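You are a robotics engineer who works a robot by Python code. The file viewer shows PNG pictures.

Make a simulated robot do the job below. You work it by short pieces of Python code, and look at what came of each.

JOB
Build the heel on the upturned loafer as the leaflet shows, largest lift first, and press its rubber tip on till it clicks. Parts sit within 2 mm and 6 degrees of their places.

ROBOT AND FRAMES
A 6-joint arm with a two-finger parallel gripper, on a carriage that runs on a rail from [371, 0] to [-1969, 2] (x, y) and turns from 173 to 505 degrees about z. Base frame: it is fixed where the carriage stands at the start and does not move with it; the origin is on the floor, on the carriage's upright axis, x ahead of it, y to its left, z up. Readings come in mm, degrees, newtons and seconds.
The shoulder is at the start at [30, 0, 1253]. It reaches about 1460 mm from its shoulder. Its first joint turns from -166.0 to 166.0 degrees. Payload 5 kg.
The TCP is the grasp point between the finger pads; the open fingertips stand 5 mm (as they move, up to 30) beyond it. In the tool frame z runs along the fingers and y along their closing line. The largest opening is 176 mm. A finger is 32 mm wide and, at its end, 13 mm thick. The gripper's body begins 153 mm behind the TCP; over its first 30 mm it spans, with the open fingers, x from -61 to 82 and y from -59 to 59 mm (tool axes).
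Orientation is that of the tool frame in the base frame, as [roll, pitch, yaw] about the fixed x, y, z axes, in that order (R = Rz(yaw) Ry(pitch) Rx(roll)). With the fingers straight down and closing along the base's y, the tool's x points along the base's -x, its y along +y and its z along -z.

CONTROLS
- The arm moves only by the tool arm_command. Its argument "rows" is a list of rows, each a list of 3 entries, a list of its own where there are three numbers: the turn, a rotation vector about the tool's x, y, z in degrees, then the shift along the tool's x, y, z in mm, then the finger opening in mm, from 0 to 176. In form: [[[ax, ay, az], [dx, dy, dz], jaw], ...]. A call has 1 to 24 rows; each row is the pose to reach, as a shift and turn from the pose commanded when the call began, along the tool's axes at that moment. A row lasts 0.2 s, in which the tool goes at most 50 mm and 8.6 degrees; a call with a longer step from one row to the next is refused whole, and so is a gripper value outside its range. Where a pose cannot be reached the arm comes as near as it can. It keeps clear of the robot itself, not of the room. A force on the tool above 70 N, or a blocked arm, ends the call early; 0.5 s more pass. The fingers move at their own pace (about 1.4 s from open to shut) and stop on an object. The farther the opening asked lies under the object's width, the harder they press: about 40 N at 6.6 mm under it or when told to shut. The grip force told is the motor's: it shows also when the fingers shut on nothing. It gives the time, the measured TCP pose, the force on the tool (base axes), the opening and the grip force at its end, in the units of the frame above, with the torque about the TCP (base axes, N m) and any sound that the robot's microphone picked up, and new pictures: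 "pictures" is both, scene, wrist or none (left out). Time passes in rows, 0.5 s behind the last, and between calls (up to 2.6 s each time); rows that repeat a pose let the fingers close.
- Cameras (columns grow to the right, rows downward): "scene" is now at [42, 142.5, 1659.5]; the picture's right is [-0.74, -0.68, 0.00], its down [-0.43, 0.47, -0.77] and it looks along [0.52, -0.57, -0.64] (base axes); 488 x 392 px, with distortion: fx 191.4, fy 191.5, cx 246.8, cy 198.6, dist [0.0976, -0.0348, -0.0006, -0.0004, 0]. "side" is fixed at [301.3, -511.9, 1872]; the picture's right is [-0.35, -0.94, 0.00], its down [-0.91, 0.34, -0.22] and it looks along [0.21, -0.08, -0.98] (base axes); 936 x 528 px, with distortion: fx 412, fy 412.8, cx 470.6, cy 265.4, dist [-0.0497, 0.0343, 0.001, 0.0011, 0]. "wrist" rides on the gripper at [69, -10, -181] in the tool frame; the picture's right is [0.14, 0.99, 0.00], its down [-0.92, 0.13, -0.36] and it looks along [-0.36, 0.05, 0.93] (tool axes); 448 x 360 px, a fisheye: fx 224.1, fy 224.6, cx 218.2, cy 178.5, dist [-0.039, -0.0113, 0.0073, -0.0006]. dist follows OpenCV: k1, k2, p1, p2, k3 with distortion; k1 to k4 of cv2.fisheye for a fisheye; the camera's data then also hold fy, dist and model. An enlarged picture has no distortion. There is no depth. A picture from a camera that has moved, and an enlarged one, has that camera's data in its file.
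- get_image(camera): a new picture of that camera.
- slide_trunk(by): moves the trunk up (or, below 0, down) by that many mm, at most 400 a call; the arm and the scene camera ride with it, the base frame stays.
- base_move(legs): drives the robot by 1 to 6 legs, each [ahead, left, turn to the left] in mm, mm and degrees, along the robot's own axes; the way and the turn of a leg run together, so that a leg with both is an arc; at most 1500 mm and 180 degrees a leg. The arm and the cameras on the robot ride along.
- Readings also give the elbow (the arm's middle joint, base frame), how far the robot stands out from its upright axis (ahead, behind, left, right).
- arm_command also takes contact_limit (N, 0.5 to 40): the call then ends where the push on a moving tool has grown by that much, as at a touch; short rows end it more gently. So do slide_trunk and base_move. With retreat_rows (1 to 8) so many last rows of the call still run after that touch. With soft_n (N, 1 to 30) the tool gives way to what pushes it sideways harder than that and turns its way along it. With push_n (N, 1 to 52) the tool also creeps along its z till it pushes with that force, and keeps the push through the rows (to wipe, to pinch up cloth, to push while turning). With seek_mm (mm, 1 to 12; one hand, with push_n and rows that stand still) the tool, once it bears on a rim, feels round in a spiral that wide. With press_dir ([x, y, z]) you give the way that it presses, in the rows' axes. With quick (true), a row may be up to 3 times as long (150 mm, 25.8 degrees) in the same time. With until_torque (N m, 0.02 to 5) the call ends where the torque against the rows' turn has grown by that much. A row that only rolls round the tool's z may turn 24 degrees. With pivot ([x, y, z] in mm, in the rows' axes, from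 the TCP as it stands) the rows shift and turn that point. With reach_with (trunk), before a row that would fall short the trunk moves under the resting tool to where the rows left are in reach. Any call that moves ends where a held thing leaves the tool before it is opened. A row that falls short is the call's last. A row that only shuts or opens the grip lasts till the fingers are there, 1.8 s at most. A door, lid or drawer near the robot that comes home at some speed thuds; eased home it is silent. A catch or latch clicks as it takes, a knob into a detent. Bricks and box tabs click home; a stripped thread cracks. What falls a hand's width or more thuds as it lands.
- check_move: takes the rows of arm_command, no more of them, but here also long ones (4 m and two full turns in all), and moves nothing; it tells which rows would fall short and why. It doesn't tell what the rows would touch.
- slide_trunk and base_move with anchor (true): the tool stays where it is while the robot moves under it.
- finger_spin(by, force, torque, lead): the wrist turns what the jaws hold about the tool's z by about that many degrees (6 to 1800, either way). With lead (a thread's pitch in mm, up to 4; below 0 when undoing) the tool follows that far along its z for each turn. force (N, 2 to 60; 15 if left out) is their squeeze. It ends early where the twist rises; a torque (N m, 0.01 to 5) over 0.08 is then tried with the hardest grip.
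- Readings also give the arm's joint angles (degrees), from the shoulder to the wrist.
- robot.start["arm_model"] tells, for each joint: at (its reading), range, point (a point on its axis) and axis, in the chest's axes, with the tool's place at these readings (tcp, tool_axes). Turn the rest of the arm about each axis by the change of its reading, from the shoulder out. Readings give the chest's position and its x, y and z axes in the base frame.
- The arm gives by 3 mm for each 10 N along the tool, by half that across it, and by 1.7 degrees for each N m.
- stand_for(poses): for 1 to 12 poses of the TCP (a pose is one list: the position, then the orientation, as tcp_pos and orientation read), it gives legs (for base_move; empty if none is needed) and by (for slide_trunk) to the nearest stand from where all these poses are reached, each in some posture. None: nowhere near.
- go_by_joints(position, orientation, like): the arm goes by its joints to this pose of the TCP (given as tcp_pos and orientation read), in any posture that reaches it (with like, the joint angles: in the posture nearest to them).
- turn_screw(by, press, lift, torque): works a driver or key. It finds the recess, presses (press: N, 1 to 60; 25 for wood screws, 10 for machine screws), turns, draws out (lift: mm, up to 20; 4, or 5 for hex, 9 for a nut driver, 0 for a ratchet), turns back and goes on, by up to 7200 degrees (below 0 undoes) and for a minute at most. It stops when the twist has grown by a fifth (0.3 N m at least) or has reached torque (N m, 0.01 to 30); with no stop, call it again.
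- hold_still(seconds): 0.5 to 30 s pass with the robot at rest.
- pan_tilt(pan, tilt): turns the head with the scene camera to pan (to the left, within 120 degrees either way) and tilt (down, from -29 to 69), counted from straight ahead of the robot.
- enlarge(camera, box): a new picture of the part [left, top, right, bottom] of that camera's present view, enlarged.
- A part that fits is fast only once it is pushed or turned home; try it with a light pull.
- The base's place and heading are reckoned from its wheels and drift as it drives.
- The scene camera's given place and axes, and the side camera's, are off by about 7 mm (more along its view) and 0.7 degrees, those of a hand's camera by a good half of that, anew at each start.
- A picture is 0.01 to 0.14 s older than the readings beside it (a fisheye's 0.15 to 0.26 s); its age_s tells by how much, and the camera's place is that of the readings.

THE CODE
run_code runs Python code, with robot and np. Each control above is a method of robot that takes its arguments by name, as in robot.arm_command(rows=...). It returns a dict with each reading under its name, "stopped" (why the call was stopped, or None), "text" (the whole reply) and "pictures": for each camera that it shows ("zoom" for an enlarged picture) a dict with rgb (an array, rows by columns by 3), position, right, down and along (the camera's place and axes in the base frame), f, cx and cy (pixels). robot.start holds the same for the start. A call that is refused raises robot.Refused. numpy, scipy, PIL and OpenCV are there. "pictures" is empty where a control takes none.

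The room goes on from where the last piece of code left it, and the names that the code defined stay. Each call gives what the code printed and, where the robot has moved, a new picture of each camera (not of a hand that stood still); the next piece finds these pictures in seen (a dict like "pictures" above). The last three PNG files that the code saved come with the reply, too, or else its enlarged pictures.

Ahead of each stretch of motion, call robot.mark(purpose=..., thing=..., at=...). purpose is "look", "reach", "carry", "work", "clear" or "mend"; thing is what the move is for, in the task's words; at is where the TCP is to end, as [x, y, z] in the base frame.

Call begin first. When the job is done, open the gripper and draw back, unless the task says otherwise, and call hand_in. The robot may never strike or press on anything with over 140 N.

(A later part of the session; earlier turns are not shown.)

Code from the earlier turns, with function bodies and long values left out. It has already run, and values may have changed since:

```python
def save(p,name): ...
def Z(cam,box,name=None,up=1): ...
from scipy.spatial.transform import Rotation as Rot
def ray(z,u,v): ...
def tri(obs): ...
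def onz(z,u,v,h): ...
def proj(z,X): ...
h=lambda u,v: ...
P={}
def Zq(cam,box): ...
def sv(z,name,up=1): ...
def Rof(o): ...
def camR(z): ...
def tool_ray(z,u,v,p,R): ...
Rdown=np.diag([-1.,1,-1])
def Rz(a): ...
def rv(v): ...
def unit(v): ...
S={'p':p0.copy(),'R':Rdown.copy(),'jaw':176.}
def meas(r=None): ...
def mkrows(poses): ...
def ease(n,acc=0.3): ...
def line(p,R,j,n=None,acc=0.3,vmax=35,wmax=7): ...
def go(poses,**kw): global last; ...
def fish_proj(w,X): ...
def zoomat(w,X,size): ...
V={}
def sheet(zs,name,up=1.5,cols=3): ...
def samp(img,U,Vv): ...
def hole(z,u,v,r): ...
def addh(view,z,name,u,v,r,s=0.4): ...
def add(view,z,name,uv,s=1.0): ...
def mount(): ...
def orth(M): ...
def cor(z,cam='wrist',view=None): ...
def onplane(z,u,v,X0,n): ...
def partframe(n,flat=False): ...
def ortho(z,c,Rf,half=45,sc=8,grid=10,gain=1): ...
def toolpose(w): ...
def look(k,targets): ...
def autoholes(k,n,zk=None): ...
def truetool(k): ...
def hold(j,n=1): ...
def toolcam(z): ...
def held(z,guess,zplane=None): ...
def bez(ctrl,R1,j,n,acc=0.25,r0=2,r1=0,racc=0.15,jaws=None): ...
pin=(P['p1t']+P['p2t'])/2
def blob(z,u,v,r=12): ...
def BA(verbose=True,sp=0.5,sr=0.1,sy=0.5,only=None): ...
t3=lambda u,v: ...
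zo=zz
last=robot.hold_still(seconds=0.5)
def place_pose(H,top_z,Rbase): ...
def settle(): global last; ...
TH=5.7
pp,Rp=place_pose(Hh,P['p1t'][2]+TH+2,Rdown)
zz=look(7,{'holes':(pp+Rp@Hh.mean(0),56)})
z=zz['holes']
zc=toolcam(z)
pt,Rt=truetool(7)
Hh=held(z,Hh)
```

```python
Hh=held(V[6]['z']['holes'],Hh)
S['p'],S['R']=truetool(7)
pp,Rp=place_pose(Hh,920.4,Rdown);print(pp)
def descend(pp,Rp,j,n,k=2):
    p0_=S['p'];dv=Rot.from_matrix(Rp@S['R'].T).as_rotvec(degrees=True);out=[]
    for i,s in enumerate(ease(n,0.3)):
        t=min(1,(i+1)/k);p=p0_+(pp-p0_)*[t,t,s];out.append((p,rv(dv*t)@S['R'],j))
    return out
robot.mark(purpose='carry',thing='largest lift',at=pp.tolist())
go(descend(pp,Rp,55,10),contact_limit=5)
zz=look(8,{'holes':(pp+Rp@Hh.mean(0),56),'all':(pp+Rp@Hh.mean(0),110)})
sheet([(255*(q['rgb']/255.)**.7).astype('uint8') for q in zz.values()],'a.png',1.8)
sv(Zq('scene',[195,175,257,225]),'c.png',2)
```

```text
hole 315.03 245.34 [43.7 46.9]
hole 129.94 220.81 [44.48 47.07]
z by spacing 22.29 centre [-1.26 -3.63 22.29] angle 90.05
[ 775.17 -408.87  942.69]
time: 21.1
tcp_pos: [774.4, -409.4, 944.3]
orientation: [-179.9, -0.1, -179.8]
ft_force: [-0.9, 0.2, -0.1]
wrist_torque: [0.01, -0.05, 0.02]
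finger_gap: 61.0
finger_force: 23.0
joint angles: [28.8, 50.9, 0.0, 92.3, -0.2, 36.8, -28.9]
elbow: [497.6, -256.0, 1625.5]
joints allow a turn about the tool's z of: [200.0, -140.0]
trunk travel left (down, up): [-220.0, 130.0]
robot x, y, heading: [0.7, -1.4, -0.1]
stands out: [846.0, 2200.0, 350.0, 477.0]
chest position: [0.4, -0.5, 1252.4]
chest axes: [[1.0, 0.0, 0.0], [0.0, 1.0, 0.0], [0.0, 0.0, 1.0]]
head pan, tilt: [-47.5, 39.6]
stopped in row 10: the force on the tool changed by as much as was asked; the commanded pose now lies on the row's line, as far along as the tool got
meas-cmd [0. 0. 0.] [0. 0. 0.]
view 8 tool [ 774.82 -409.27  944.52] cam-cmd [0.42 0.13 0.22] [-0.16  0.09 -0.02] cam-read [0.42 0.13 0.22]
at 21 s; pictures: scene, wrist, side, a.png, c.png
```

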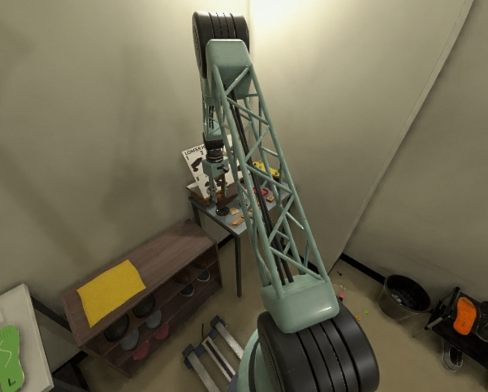

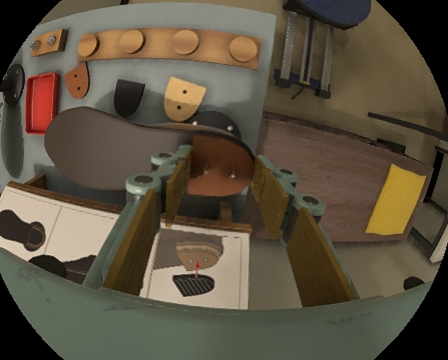

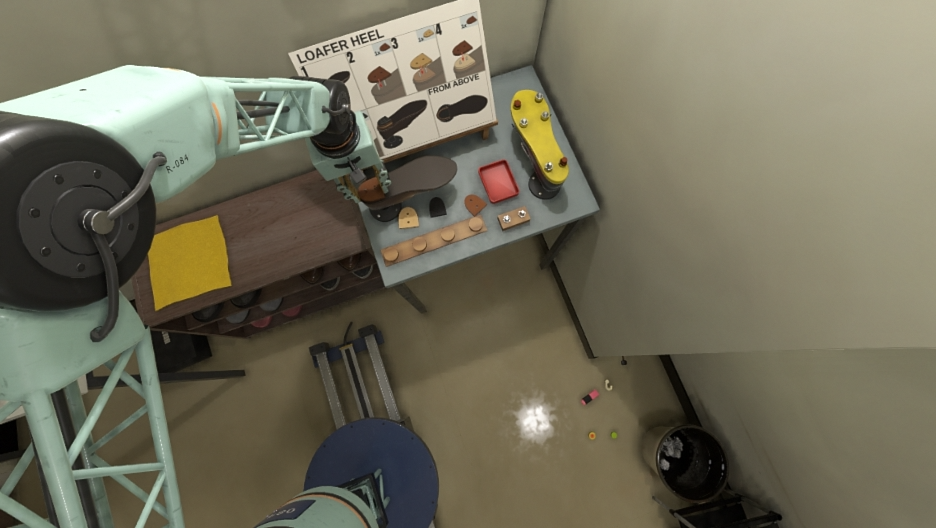

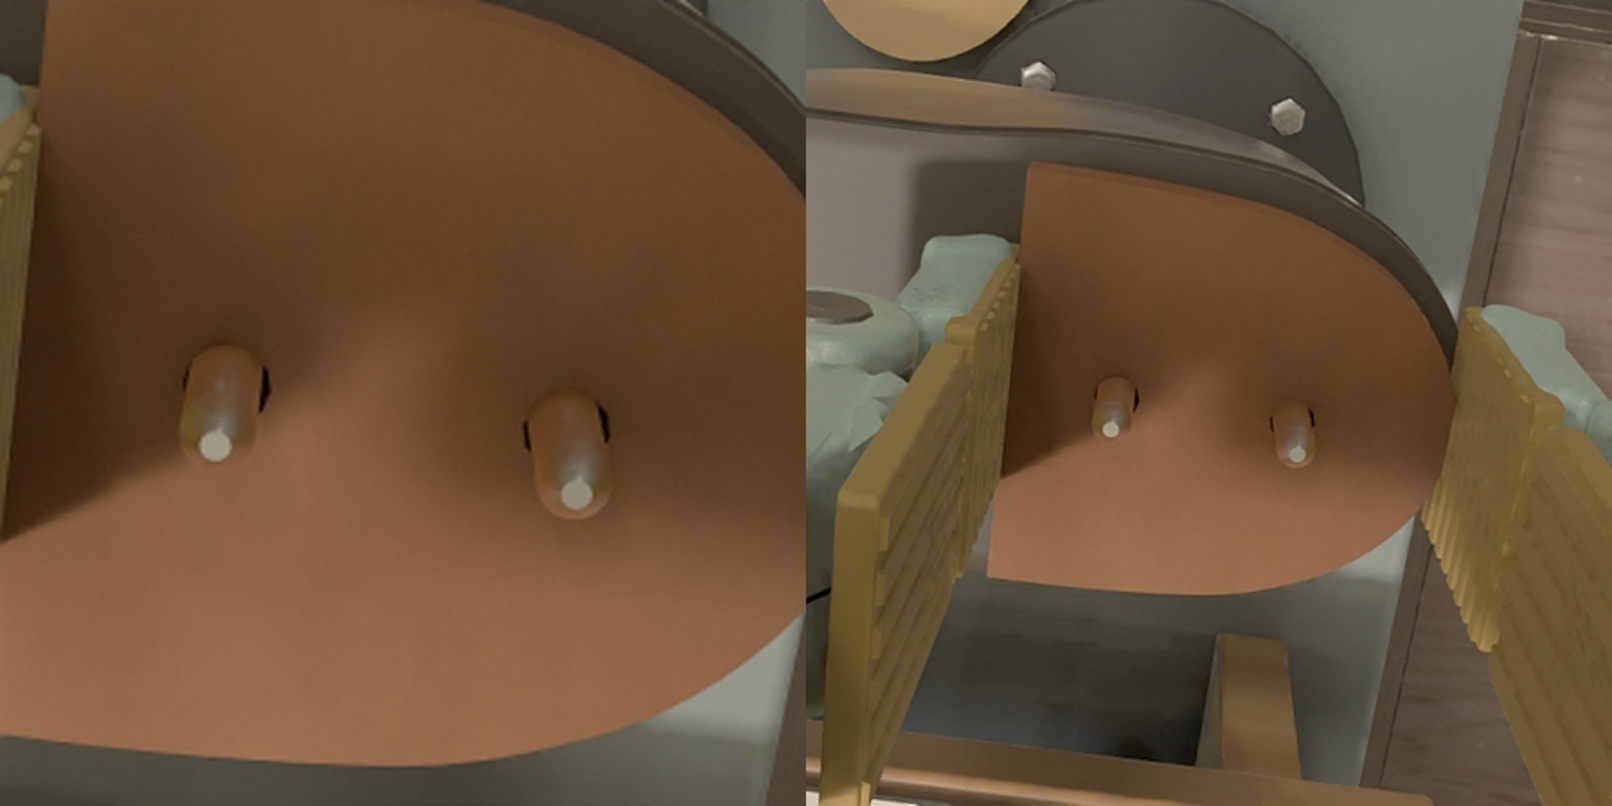

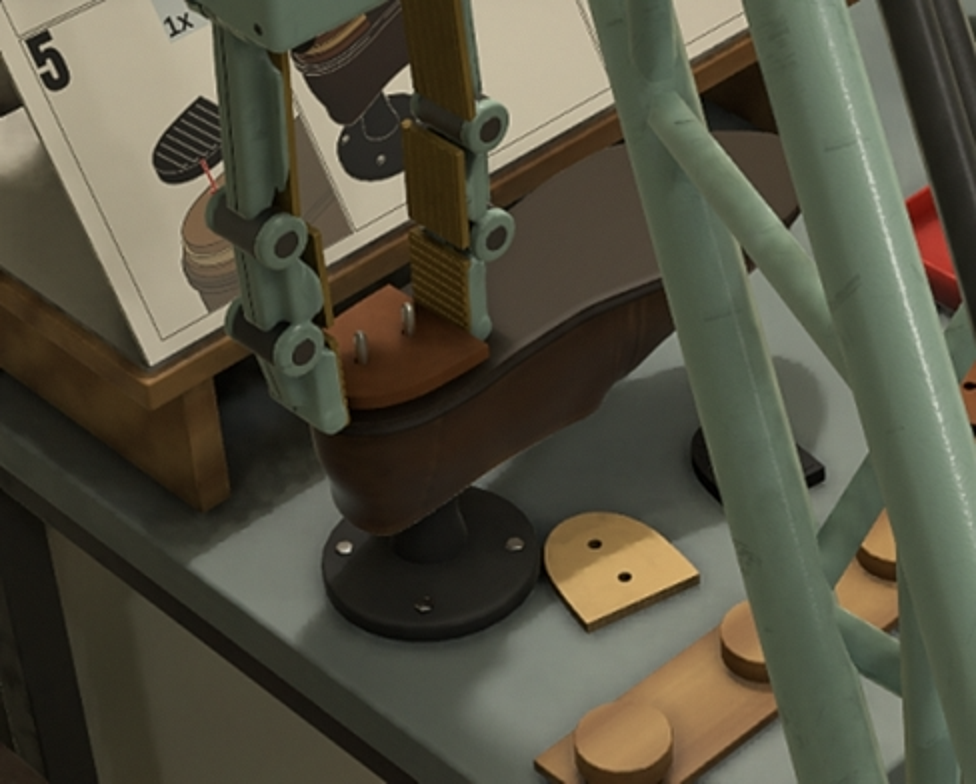

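```python
w8=V[8]['w']
zs=zoomat(cor(w8),[745,-520,913],150)
kn=Zq('wrist',[110,140,340,260])
zb=zoomat(cor(w8),[722,-460,803],75);V[8]['z']['tan']=zb
sv(ortho(cor(zs),np.array([750,-500,910.]),np.eye(3),half=130,sc=4,grid=10,gain=1.4),'a.png')
sv(kn,'b.png',3)
c,Rf=partframe('tan',True)
sv(ortho(cor(zb),c,Rf,half=55,sc=8,gain=1.4),'c.png')
print(c,Rf[:,0])
```

```text
[ 720.2  -472.34  804.2 ] [ 0.97 -0.23  0.  ]
at 21 s; pictures: a.png, b.png, c.png
```

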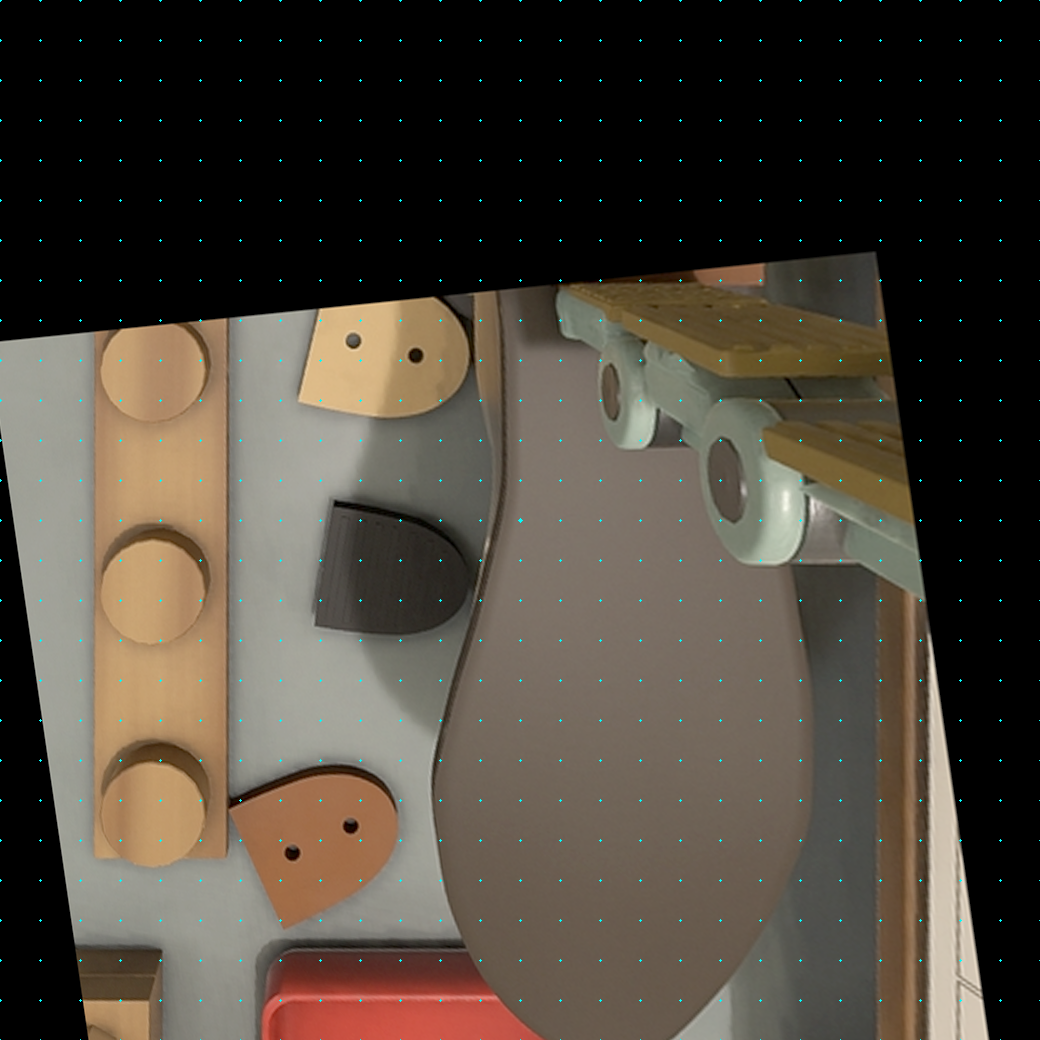

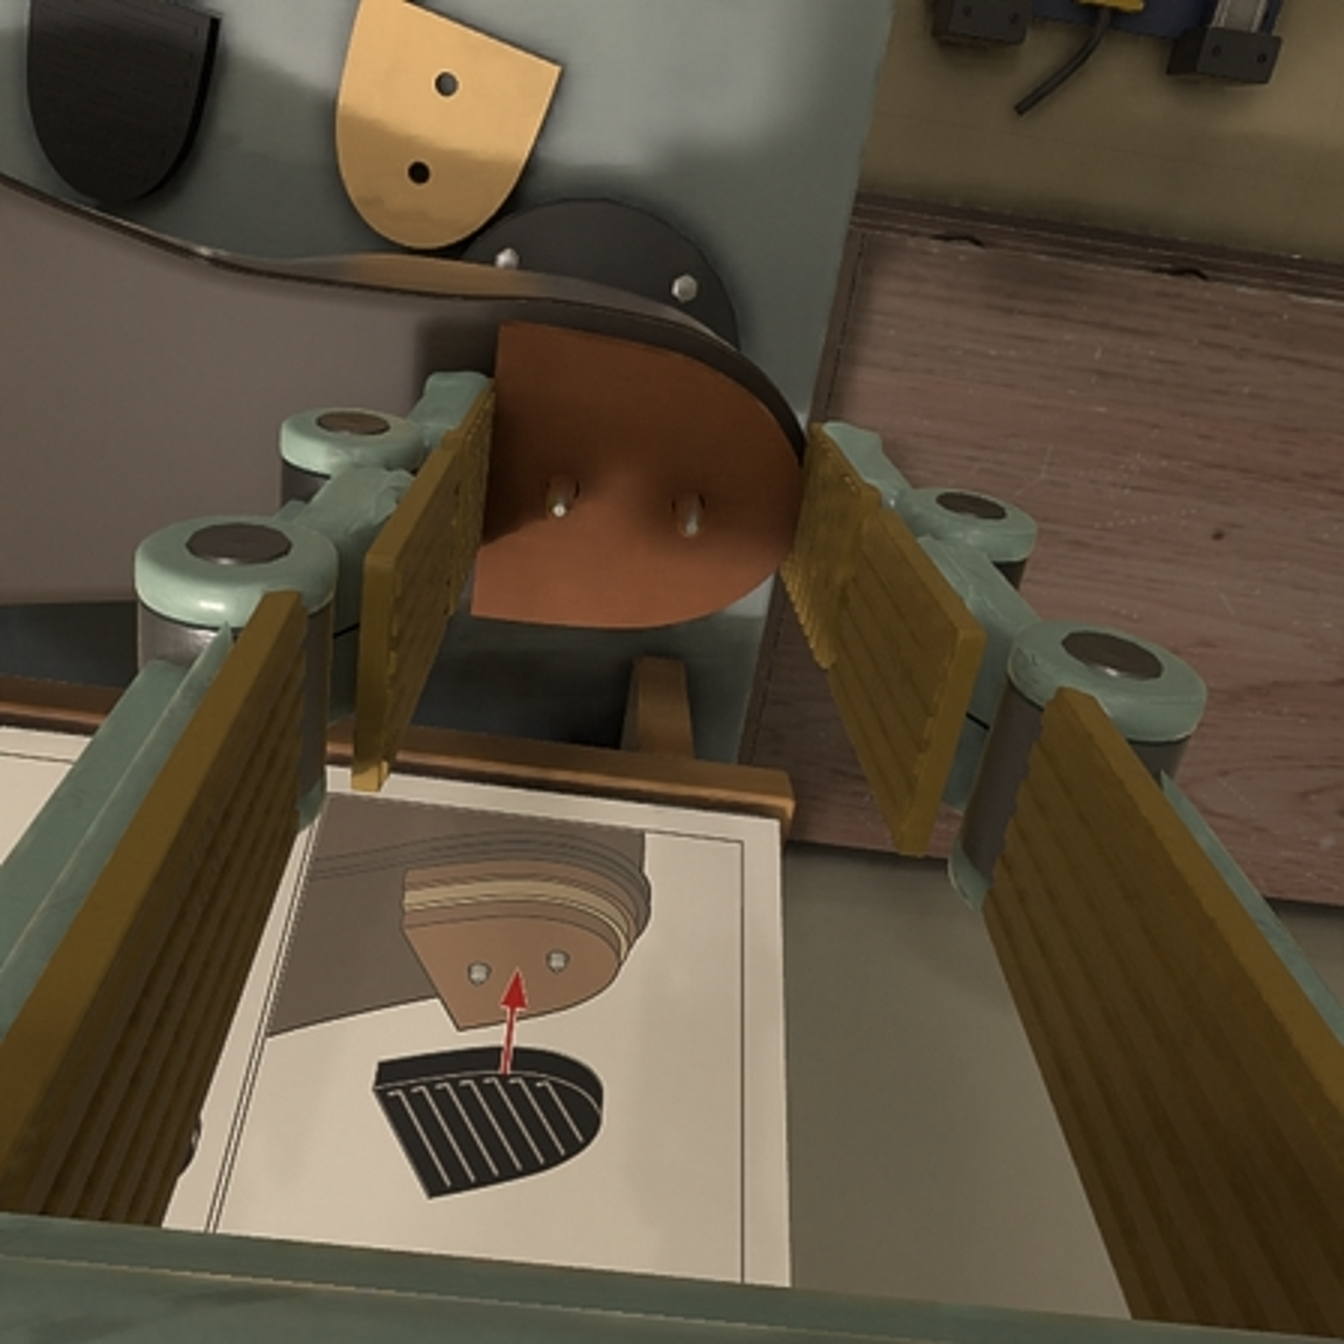

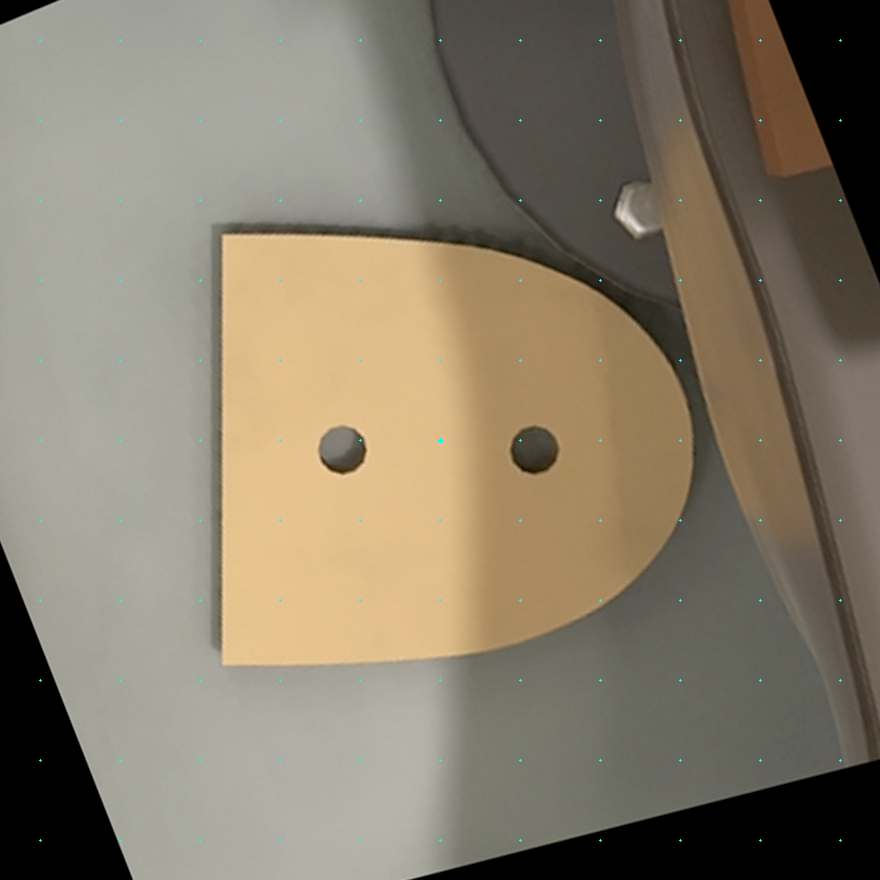

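```python
def path(way,R1,j,n,acc=0.25,r0=2,r1=0,racc=0.3,jaws=None):
    C=np.array([S['p']]+[np.asarray(q,float) for q in way])
    from scipy.interpolate import BSpline
    m=len(C);kn_=np.r_[0,0,np.linspace(0,1,m-1),1,1];C=BSpline(kn_,C,2)(np.linspace(0,1,600))
    L=np.r_[0,np.cumsum(np.linalg.norm(np.diff(C,axis=0),axis=1))]
    s=ease(n,acc)*L[-1];pts=np.stack([np.interp(s,L,C[:,k]) for k in range(3)],1)
    dv=Rot.from_matrix(R1@S['R'].T).as_rotvec(degrees=True)
    sr=np.r_[np.zeros(r0),ease(n-r0-r1,racc),np.ones(r1)]
    print('len',round(L[-1]),'max step',np.diff(np.r_[0,s]).max().round(1),(np.diff(np.r_[0,sr]).max()*np.linalg.norm(dv)).round(1))
    return [(pts[i],rv(dv*sr[i])@S['R'],j if jaws is None else jaws[i]) for i in range(n)]
def side_grasp(c,Rf,off,ztcp):
    a,b,n=Rf.T;p=c+a*off;p[2]=ztcp
    return p,np.stack([-a,b,-n],1)
S['p'],S['R']=toolpose(w8)
robot.mark(purpose='clear',thing='largest lift',at=S['p'].tolist())
go(hold(68,1))
c,Rf=partframe('tan',True)
pg,Rg=side_grasp(c,Rf,-18,829)
ph=pg+[0,0,32]
ps=path([[S['p'][0],S['p'][1],978],[pg[0]-4,pg[1],982],[pg[0]-1,pg[1],925],ph],Rg,63,14,r0=3,r1=5,jaws=[68]*5+[63]*9)
print(np.array([q[0] for q in ps]));print(robot.check_move(rows=mkrows(ps))['text'])
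zz=look(9,{'all':(pp+Rp@Hh.mean(0),110)});sv(zz['all'],'a.png',2)
```

```text
time: 21.6
tcp_pos: [774.4, -409.4, 944.3]
orientation: [180.0, -0.2, -179.8]
ft_force: [0.3, 1.0, 0.2]
mean force: [0.19, 0.0, 0.23]
wrist_torque: [0.03, -0.02, 0.03]
finger_gap: 67.5
finger_force: 0.0
joint angles: [28.8, 50.9, 0.0, 92.3, -0.2, 36.9, -28.9]
elbow: [499.1, -255.1, 1626.2]
joints allow a turn about the tool's z of: [200.0, -140.0]
trunk travel left (down, up): [-220.0, 130.0]
robot x, y, heading: [0.7, -1.4, -0.1]
stands out: [847.0, 2200.0, 350.0, 477.0]
chest position: [0.5, -0.5, 1252.4]
chest axes: [[1.0, 0.0, 0.0], [0.0, 1.0, 0.0], [0.0, 0.0, 1.0]]
head pan, tilt: [-47.5, 39.6]
meas-cmd [-0.42 -0.13 -0.22] [0.26 0.01 0.02]
len 222 max step 19.3 2.8
[[ 774.65 -409.4   948.81]
 [ 772.04 -411.42  960.3 ]
 [ 762.48 -418.82  972.44]
 [ 748.08 -429.97  978.53]
 [ 732.9  -441.73  980.13]
 [ 717.78 -453.54  978.54]
 [ 704.41 -464.26  970.31]
 [ 700.23 -468.23  952.53]
 [ 701.03 -468.23  933.26]
 [ 701.61 -468.23  913.98]
 [ 702.07 -468.23  894.69]
 [ 702.4  -468.23  877.32]
 [ 702.61 -468.23  865.29]
 [ 702.68 -468.23  861.  ]]
every row is in reach
view 9 tool [ 774.79 -409.28  944.45] cam-cmd [-0.02 -0.01 -0.08] [ 0.04  0.07 -0.02] cam-read [0.39 0.12 0.15]
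at 22 s; pictures: scene, wrist, side, a.png
```

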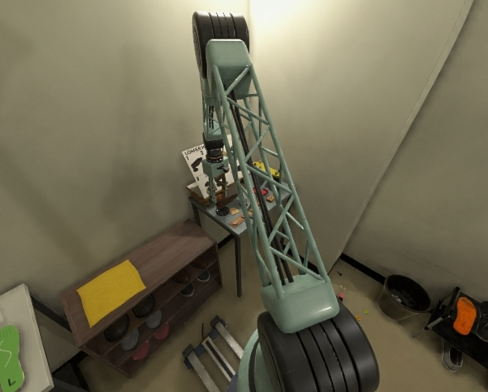

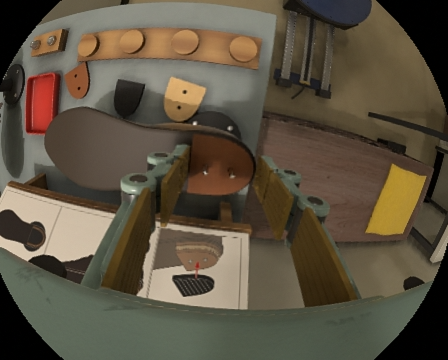

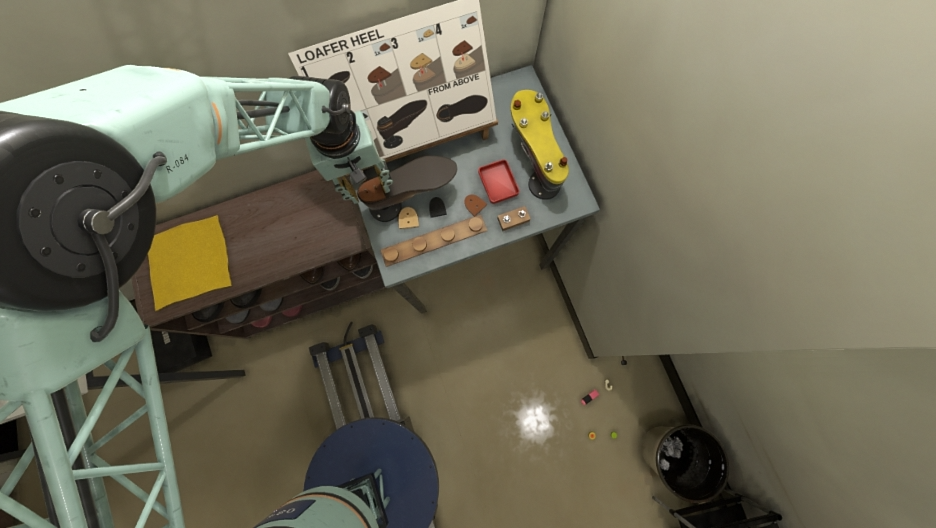

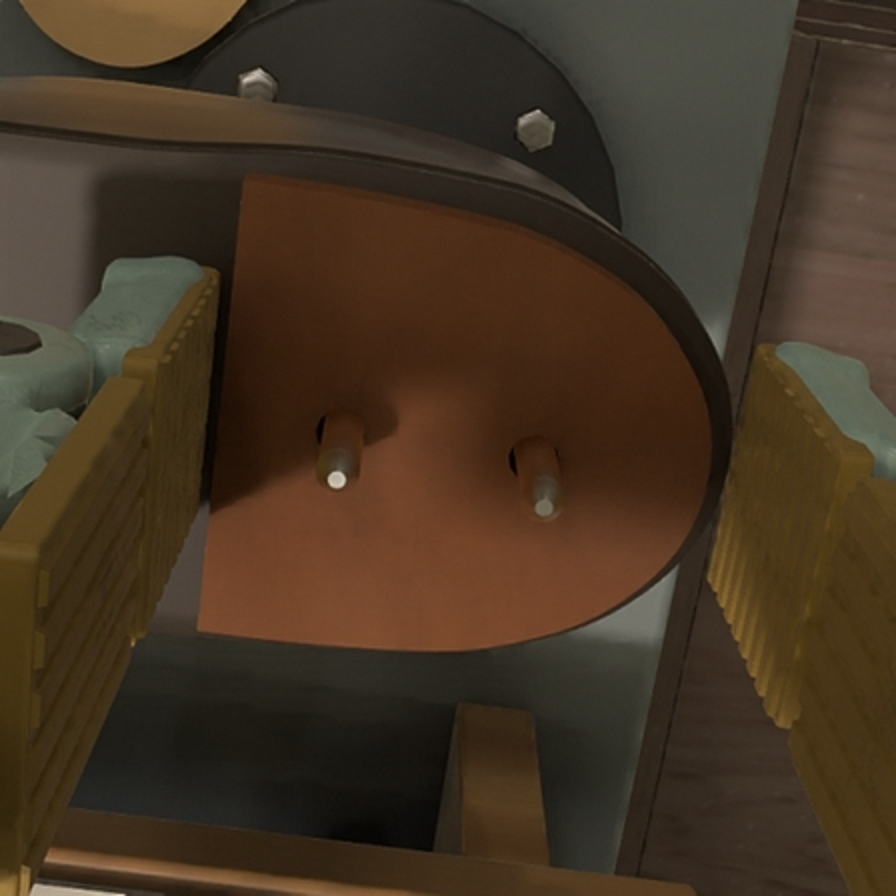

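```python
robot.mark(purpose='reach',thing='middle (tan) lift',at=pg.tolist())
go(ps);settle()
zz=look(10,{'tan':(c,84),'sm':([696,-656,804],56),'blk':([723,-557,806],60)})
autoholes(10,'tan')
sheet(list(zz.values()),'a.png',1.3)
sv(Zq('scene',[195,175,257,225]),'c.png',2)
```

```text
time: 24.8
tcp_pos: [700.5, -469.2, 860.0]
orientation: [179.8, -0.6, 166.5]
ft_force: [-0.1, -0.3, 0.0]
wrist_torque: [0.04, -0.02, -0.03]
finger_gap: 63.0
finger_force: 0.1
joint angles: [34.9, 55.2, 0.0, 96.5, -0.3, 28.8, -21.2]
elbow: [491.6, -318.6, 1586.9]
joints allow a turn about the tool's z of: [190.0, -150.0]
trunk travel left (down, up): [-220.0, 130.0]
robot x, y, heading: [0.7, -1.4, -0.1]
stands out: [776.0, 2200.0, 350.0, 539.0]
chest position: [0.6, -0.6, 1252.5]
chest axes: [[1.0, 0.0, -0.0001], [0.0, 1.0, 0.0001], [0.0001, -0.0001, 1.0]]
head pan, tilt: [-47.5, 39.6]
meas-cmd [-2.18 -0.97 -1.  ] [ 0.33  0.54 -0.29]
F [0.11, -0.02, 0.22] T [-0.01, 0.01, -0.01] gap 63.0 0.1 []
view 10 tool [ 702.1  -467.11  861.2 ] cam-cmd [-0.58  1.12  0.2 ] [ 0.04  0.41 -0.09] cam-read [1.7  1.99 0.8 ]
pred 216.1 276.2 10 tan_h1 218.0 276.7 [25.23 27.4 ]
pred 231.6 172.1 10 tan_h2 233.5 172.2 [27.07 28.42]
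at 25 s; pictures: scene, wrist, side, a.png, c.png
```

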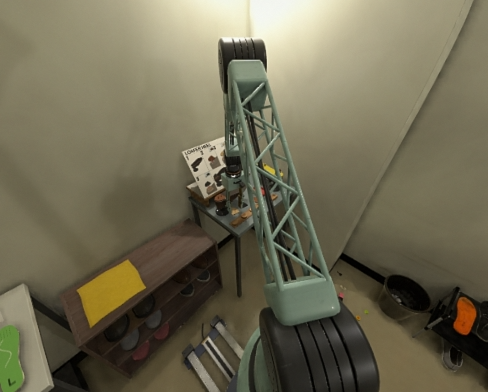

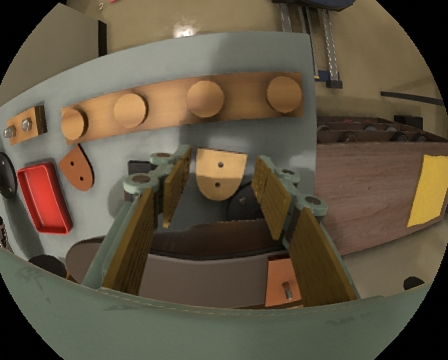

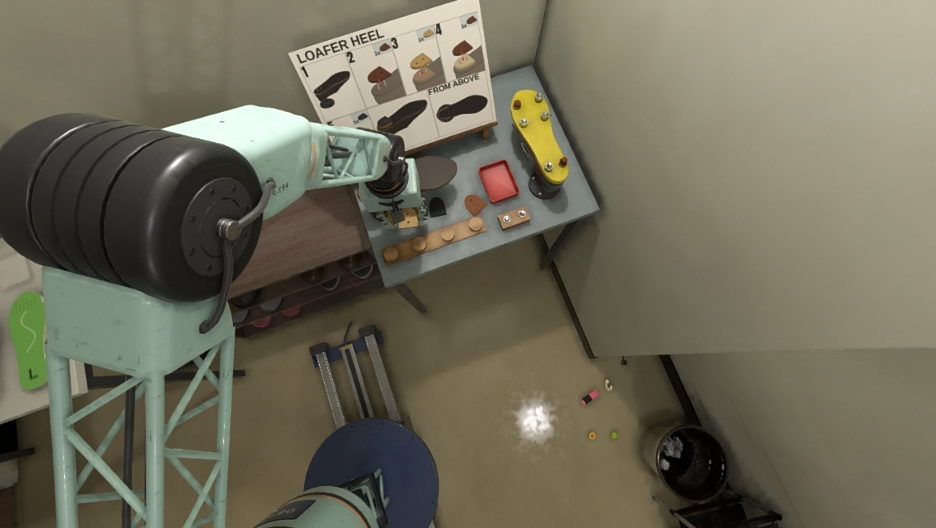

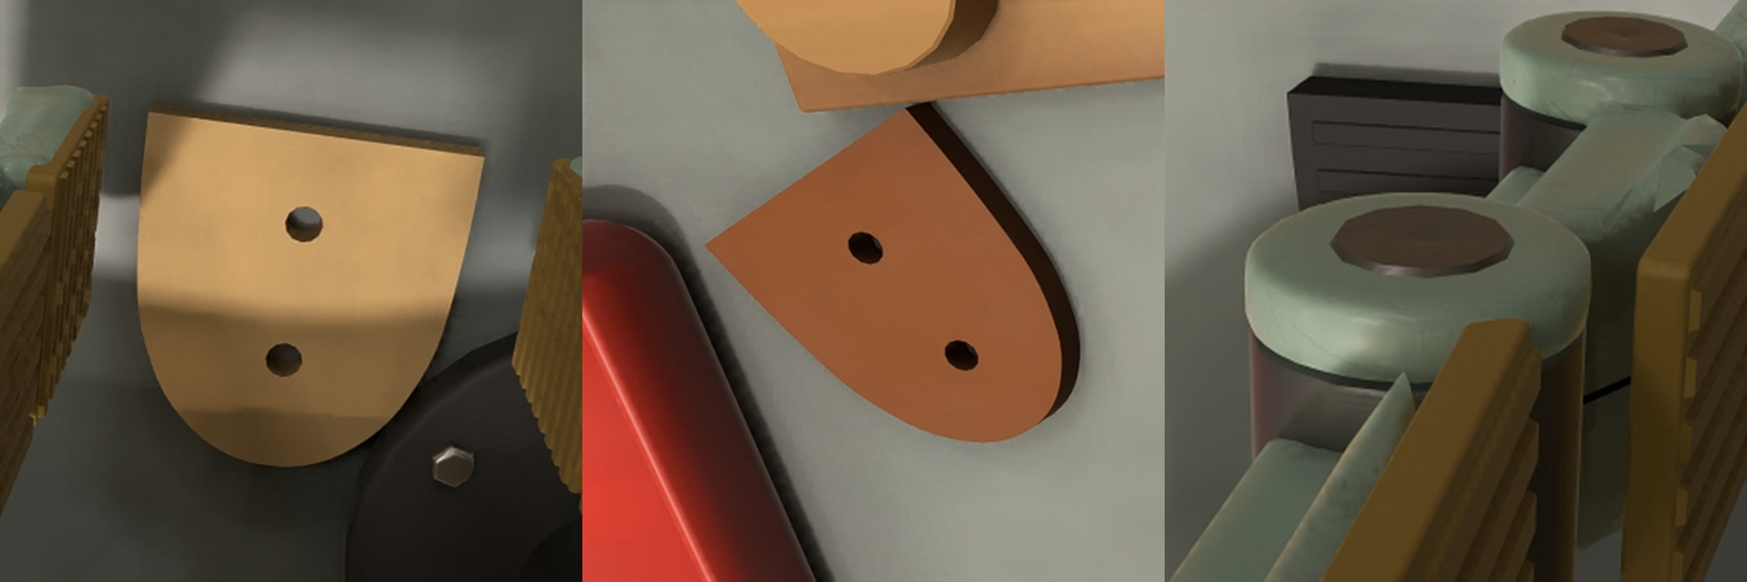

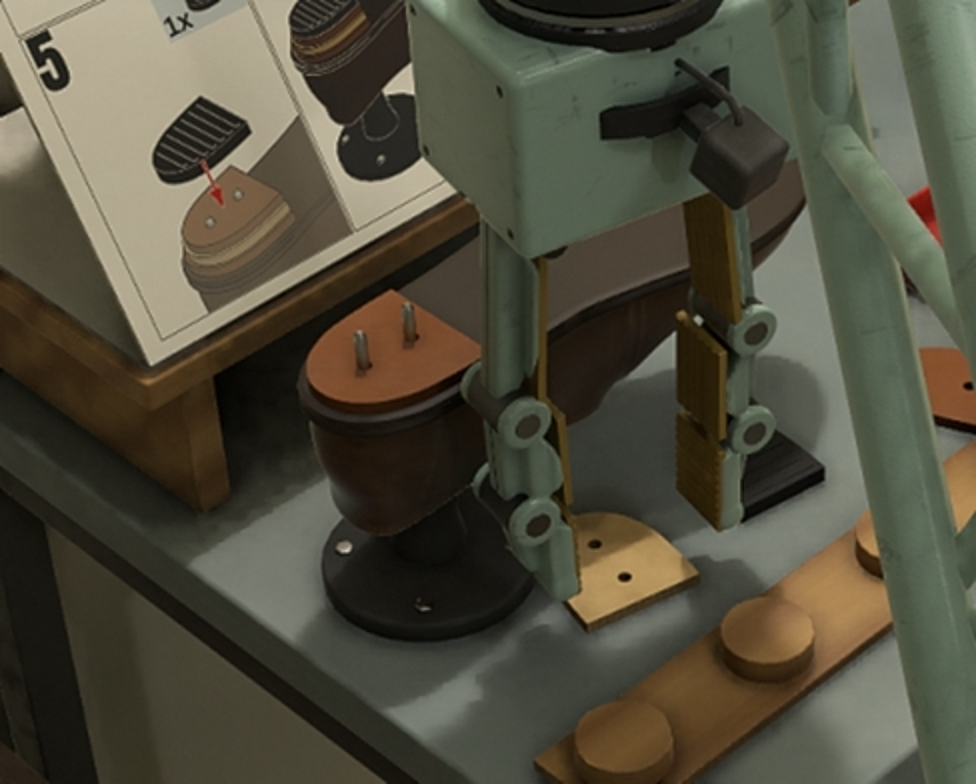

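```python
autoholes(10,'sm')
k=lambda u,v,o=0:((u+.5)/1.3-.5-o,(v+.5)/1.3-.5)
add(10,zz['tan'],'tan_c2',k(148,112));add(10,zz['tan'],'tan_c1',k(484,157));add(10,zz['sm'],'sm_c1',k(905,107,448));add(10,zz['sm'],'sm_c2',k(705,245,448));add(10,zz['blk'],'blk_c2',k(1287,94,896));add(10,zz['blk'],'blk_b2',k(1310,76,896))
BA()
c,Rf=partframe('tan',True)
S['p'],S['R']=truetool(10)
TAB=P['tan_b2'][2]
pg,Rg=side_grasp(c,Rf,-18,TAB+31.0);print(pg)
robot.mark(purpose='reach',thing='middle (tan) lift',at=pg.tolist())
go(descend(pg,Rg,63,8,3),contact_limit=5)
zz=look(11,{'tan':(c,100)})
sv(zz['tan'],'a.png',2)
Hh=held(zz['tan'],np.array([[-30,0,25],[-6,0,25]]))
```

```text
pred 291.3 272.2 10 sm_h1 291.3 273.1 [20.75 27.28]
pred 217.7 189.6 10 sm_h2 217.4 190.4 [21.6  28.76]
cost 46.82000539880519
wrist [-4.83  0.45  4.04  0.01  0.21 -0.04] [0.26 0.55 1.38 0.08 0.07 0.07]
0 [-0.02 -0.31  0.15] [-0.03 -0.02  0.02]
1 [ 0.38  0.29 -0.08] [ 0.07 -0.04 -0.16]
2 [-0.41  0.26  0.19] [-0.    0.04  0.2 ]
3 [0.12 0.58 0.29] [ 0.11 -0.02 -0.03]
5 [-0.43  0.66 -0.09] [ 0.07  0.06 -0.82]
6 [0.12 0.11 0.34] [-0.03  0.04  0.01]
7 [ 0.2  -0.05 -0.23] [-0.04 -0.14 -0.06]
10 [ 0.06 -0.14 -0.53] [-0.03 -0.01 -0.05]
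blk_b2 [ 693.95 -575.33  798.69] [0.45 0.35 1.53]
blk_c1 [ 701.12 -531.1   806.29] [0.47 0.35 1.52]
blk_c2 [ 693.98 -575.3   806.31] [0.45 0.35 1.52]
lg_c1 [ 609.4  -600.89  821.5 ] [0.5  0.35 1.86]
lg_c2 [ 562.11 -629.03  804.33] [0.46 0.4  1.8 ]
lg_h1 [ 604.07 -648.9   817.44] [0.44 0.33 1.5 ]
lg_h2 [ 592.6  -627.98  814.85] [0.43 0.33 1.52]
p1b [ 776.4  -400.45  913.37] [0.46 0.36 1.5 ]
p1t [ 776.39 -400.44  936.09] [0.45 0.35 1.47]
p2b [ 776.37 -424.44  913.37] [0.45 0.36 1.5 ]
p2t [ 776.38 -424.44  936.1 ] [0.44 0.35 1.48]
sm_c1 [ 661.99 -644.91  804.45] [0.48 0.38 1.51]
sm_c2 [ 682.41 -689.54  804.43] [0.53 0.44 1.51]
sm_h1 [ 707.36 -650.94  804.53] [0.48 0.38 1.5 ]
sm_h2 [ 685.57 -661.    804.5 ] [0.49 0.37 1.51]
tan_b2 [ 687.78 -492.14  798.7 ] [0.44 0.35 1.53]
tan_c1 [ 700.04 -440.    804.35] [0.46 0.36 1.51]
tan_c2 [ 687.78 -492.18  804.35] [0.43 0.34 1.51]
tan_h1 [ 731.8  -475.01  804.46] [0.44 0.34 1.5 ]
tan_h2 [ 708.43 -469.52  804.49] [0.44 0.32 1.51]
{72.1: (28.87, 1.29), 84: (27.75, 1.28), 175.8: (3.97, 1.24)} 15.706934924888042 0.1550235852525054
rms 0.5536995283432725
out 2 blk_c2 [3.   1.09]
[ 702.59 -468.15  829.7 ]
time: 27.2
tcp_pos: [702.8, -470.0, 829.7]
orientation: [179.8, 0.2, 166.6]
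ft_force: [0.5, -0.5, 0.0]
wrist_torque: [0.01, 0.0, -0.04]
finger_gap: 63.0
finger_force: 0.0
joint angles: [35.0, 57.4, 0.0, 96.3, 0.5, 26.3, -22.2]
elbow: [498.7, -329.3, 1565.7]
joints allow a turn about the tool's z of: [190.0, -150.0]
trunk travel left (down, up): [-220.0, 130.0]
robot x, y, heading: [0.7, -1.4, -0.1]
stands out: [773.0, 2200.0, 350.0, 540.0]
chest position: [0.6, -0.6, 1252.4]
chest axes: [[1.0, 0.0, -0.0001], [0.0, 1.0, 0.0001], [0.0001, -0.0001, 1.0]]
head pan, tilt: [-47.5, 39.6]
meas-cmd [ 0.21 -1.85 -0.  ] [ 0.15 -0.24 -0.2 ]
view 11 tool [ 702.59 -469.38  829.79] cam-cmd [-0.   -1.23  0.09] [ 0.12 -0.25 -0.12] cam-read [-0.21  0.62  0.09]
hole 209.81 259.93 [22.93 25.43]
hole 224.47 164.33 [24.87 26.5 ]
z by spacing 27.53 centre [-16.53  -0.21  27.53] angle 179.88
at 27 s; pictures: scene, wrist, side, a.png
```

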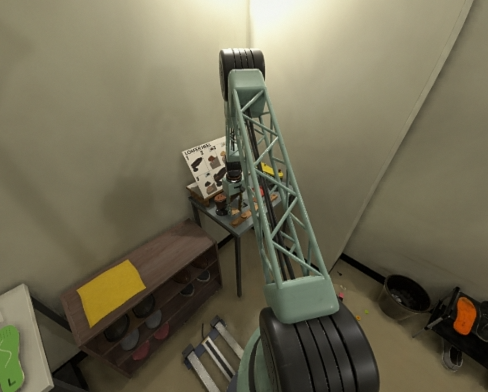

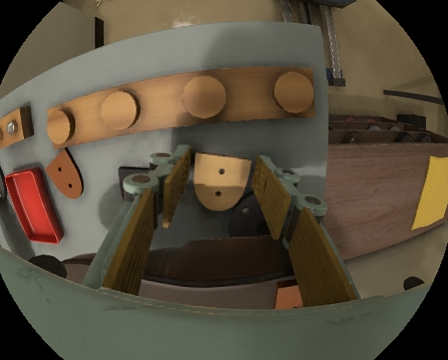

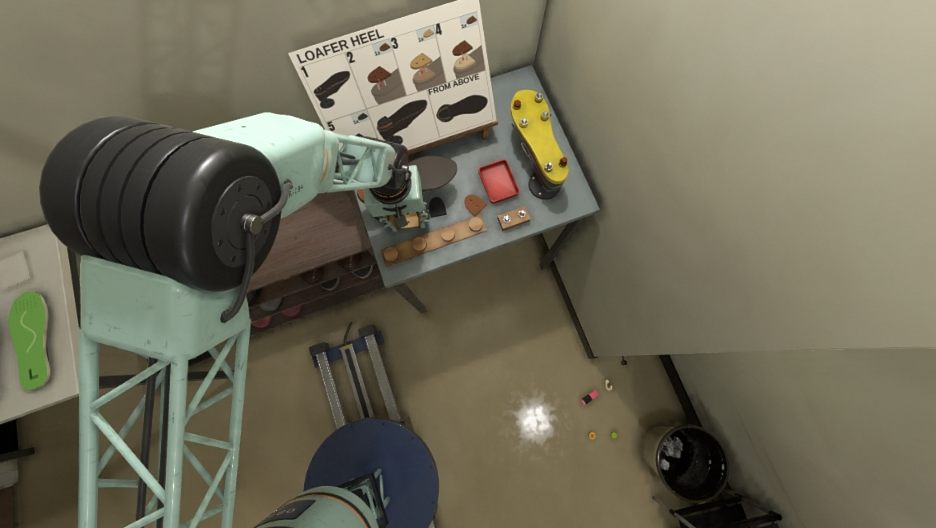

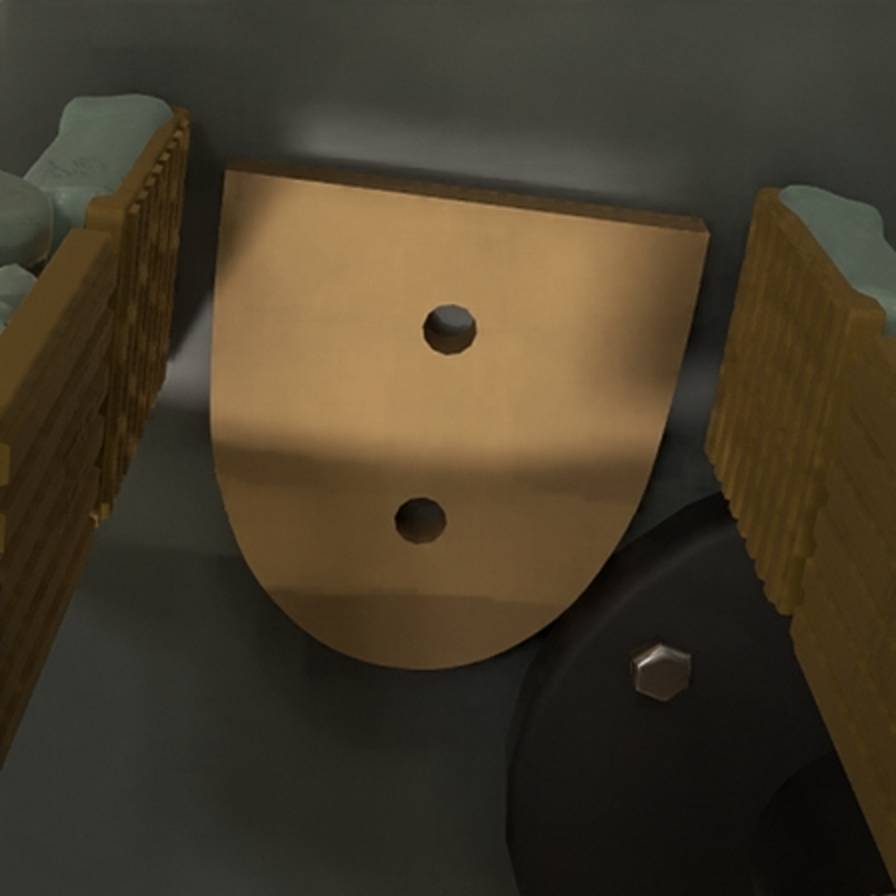

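```python
settle()
zz=look(11,{'tan':(c,100),'t2':(c,70)})
sv(zz['t2'],'a.png',3)
Hh=held(zz['tan'],np.array([[-30,0,25],[-6,0,25]]))
Hh=held(zz['t2'],Hh)
```

```text
F [0.0, 0.26, -0.09] T [0.01, -0.02, 0.02] gap 63.0 0.0 []
view 11 tool [ 702.56 -469.23  829.87] cam-cmd [-0.02 -1.07  0.16] [ 0.07 -0.3  -0.12] cam-read [-0.14  0.67  0.07]
hole 212.22 263.84 [23.23 25.58]
hole 227.03 167.67 [25.   26.75]
z by spacing 25.66 centre [-16.7    0.09  25.66] angle 179.87
hole 207.69 284.41 [33.95 37.5 ]
hole 229.4 143.95 [36.72 39.35]
z by spacing 25.51 centre [-16.71   0.16  25.51] angle 179.89
at 28 s; pictures: scene, wrist, side, a.png
```

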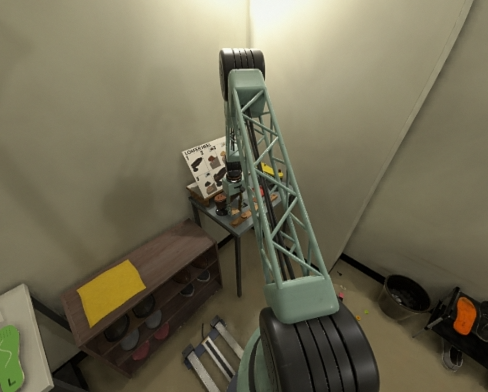

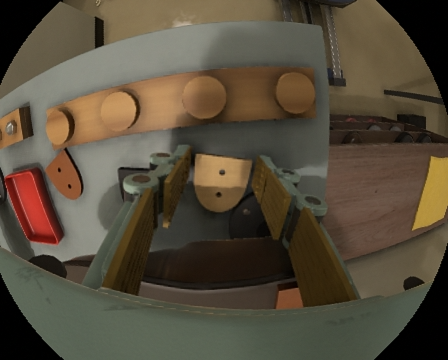

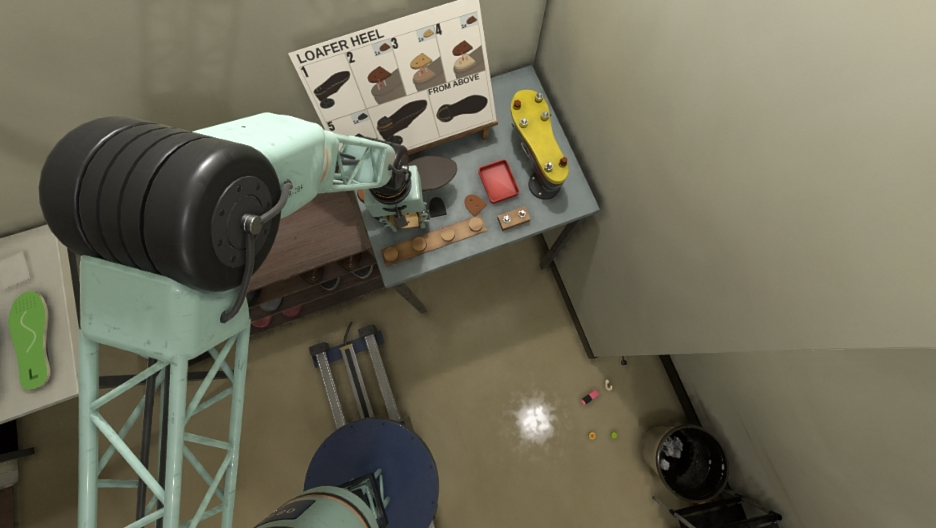

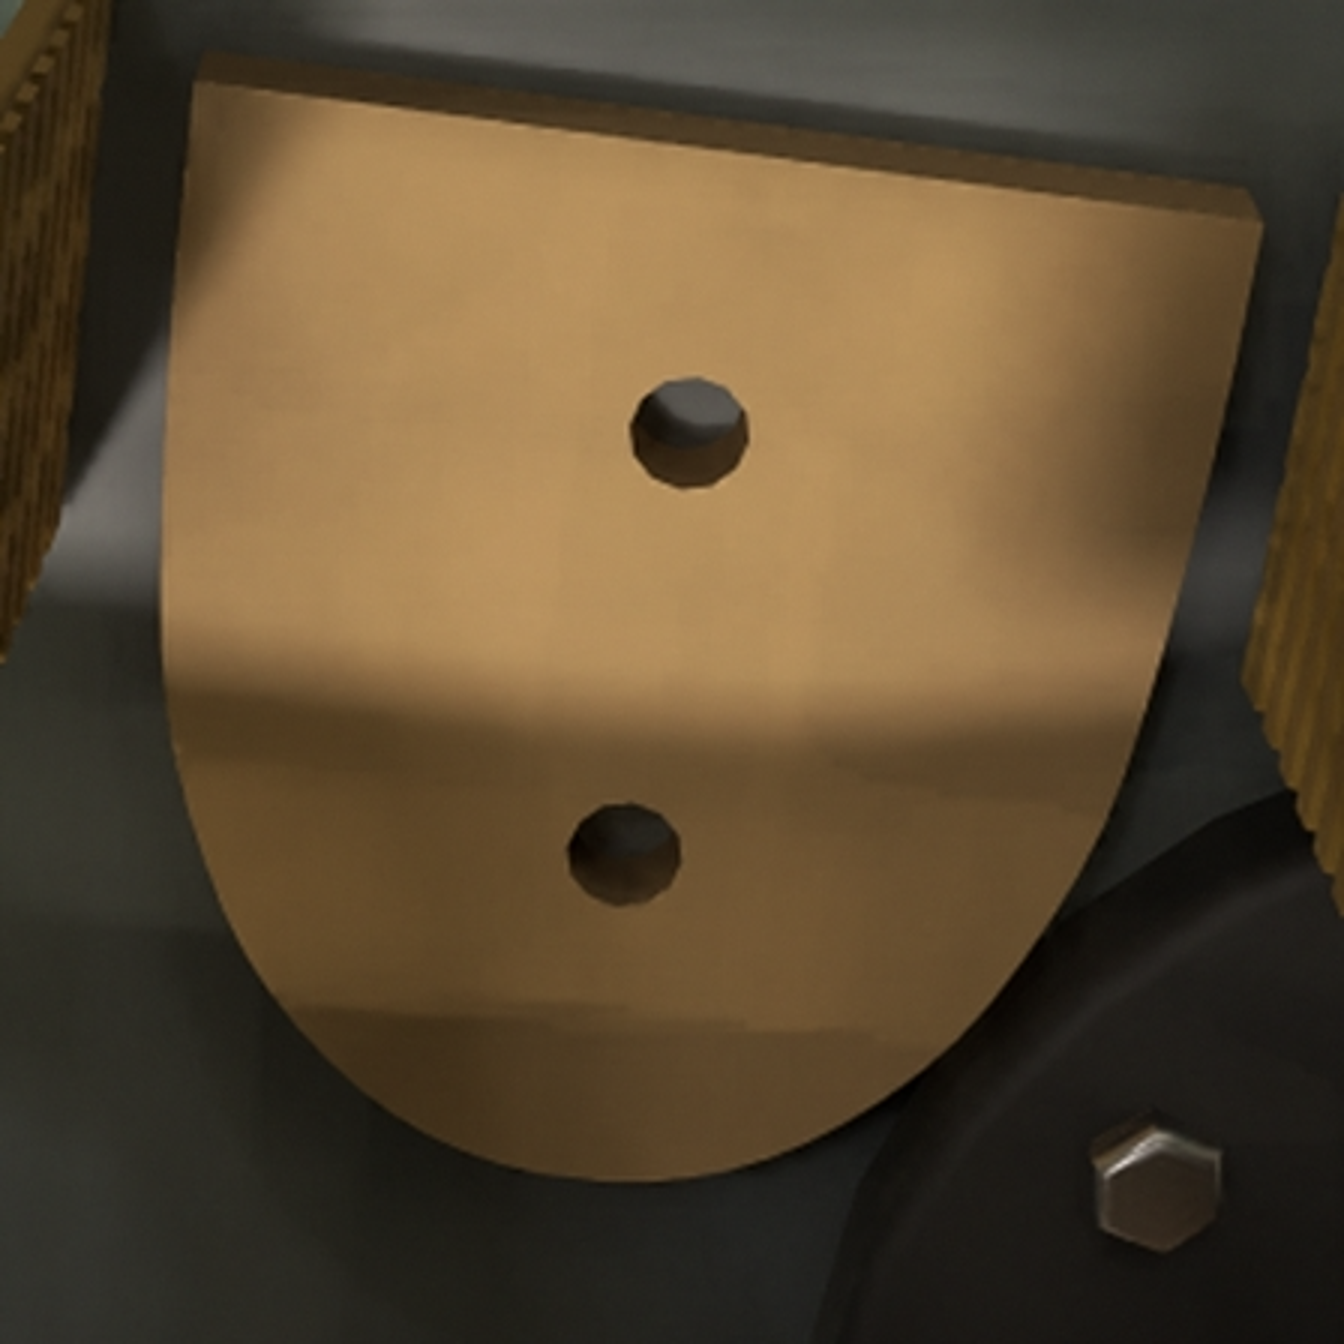

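```python
zc=toolcam(zz['t2']);print([onz(zc,*t3(*q),25.5) for q in[(194,82),(1264,224)]])
go(hold(46,2))
zz=look(12,{'tan':(c,100),'t2':(c,70)})
sv(zz['t2'],'a.png',3)
Hh=held(zz['t2'],Hh)
sv(Zq('scene',[195,180,257,230]),'c.png',2)
```

```text
[array([ 10.16, -26.83,  25.5 ]), array([10.28, 27.08, 25.5 ])]
time: 28.8
tcp_pos: [702.7, -469.8, 829.8]
orientation: [179.8, 0.3, 166.6]
ft_force: [0.4, -0.4, -0.1]
mean force: [0.17, 0.04, -0.19]
wrist_torque: [0.01, -0.01, -0.01]
finger_gap: 53.3
finger_force: 39.0
joint angles: [35.0, 57.4, 0.0, 96.4, 0.5, 26.1, -22.2]
elbow: [498.7, -329.3, 1565.7]
joints allow a turn about the tool's z of: [190.0, -150.0]
trunk travel left (down, up): [-220.0, 130.0]
robot x, y, heading: [0.7, -1.4, -0.1]
stands out: [773.0, 2200.0, 350.0, 540.0]
chest position: [0.5, -0.5, 1252.4]
chest axes: [[1.0, 0.0, 0.0], [0.0, 1.0, 0.0], [0.0, 0.0, 1.0]]
head pan, tilt: [-47.5, 39.6]
meas-cmd [ 0.11 -1.65  0.1 ] [ 0.13 -0.34 -0.2 ]
view 12 tool [ 702.5  -469.23  829.88] cam-cmd [-0.08 -1.07  0.18] [ 0.07 -0.32 -0.12] cam-read [-0.2   0.57  0.08]
hole 207.2 284.89 [34.01 37.64]
hole 228.38 144.42 [36.74 39.29]
z by spacing 25.54 centre [-16.81   0.06  25.54] angle 179.7
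at 29 s; pictures: scene, wrist, side, a.png, c.png
```

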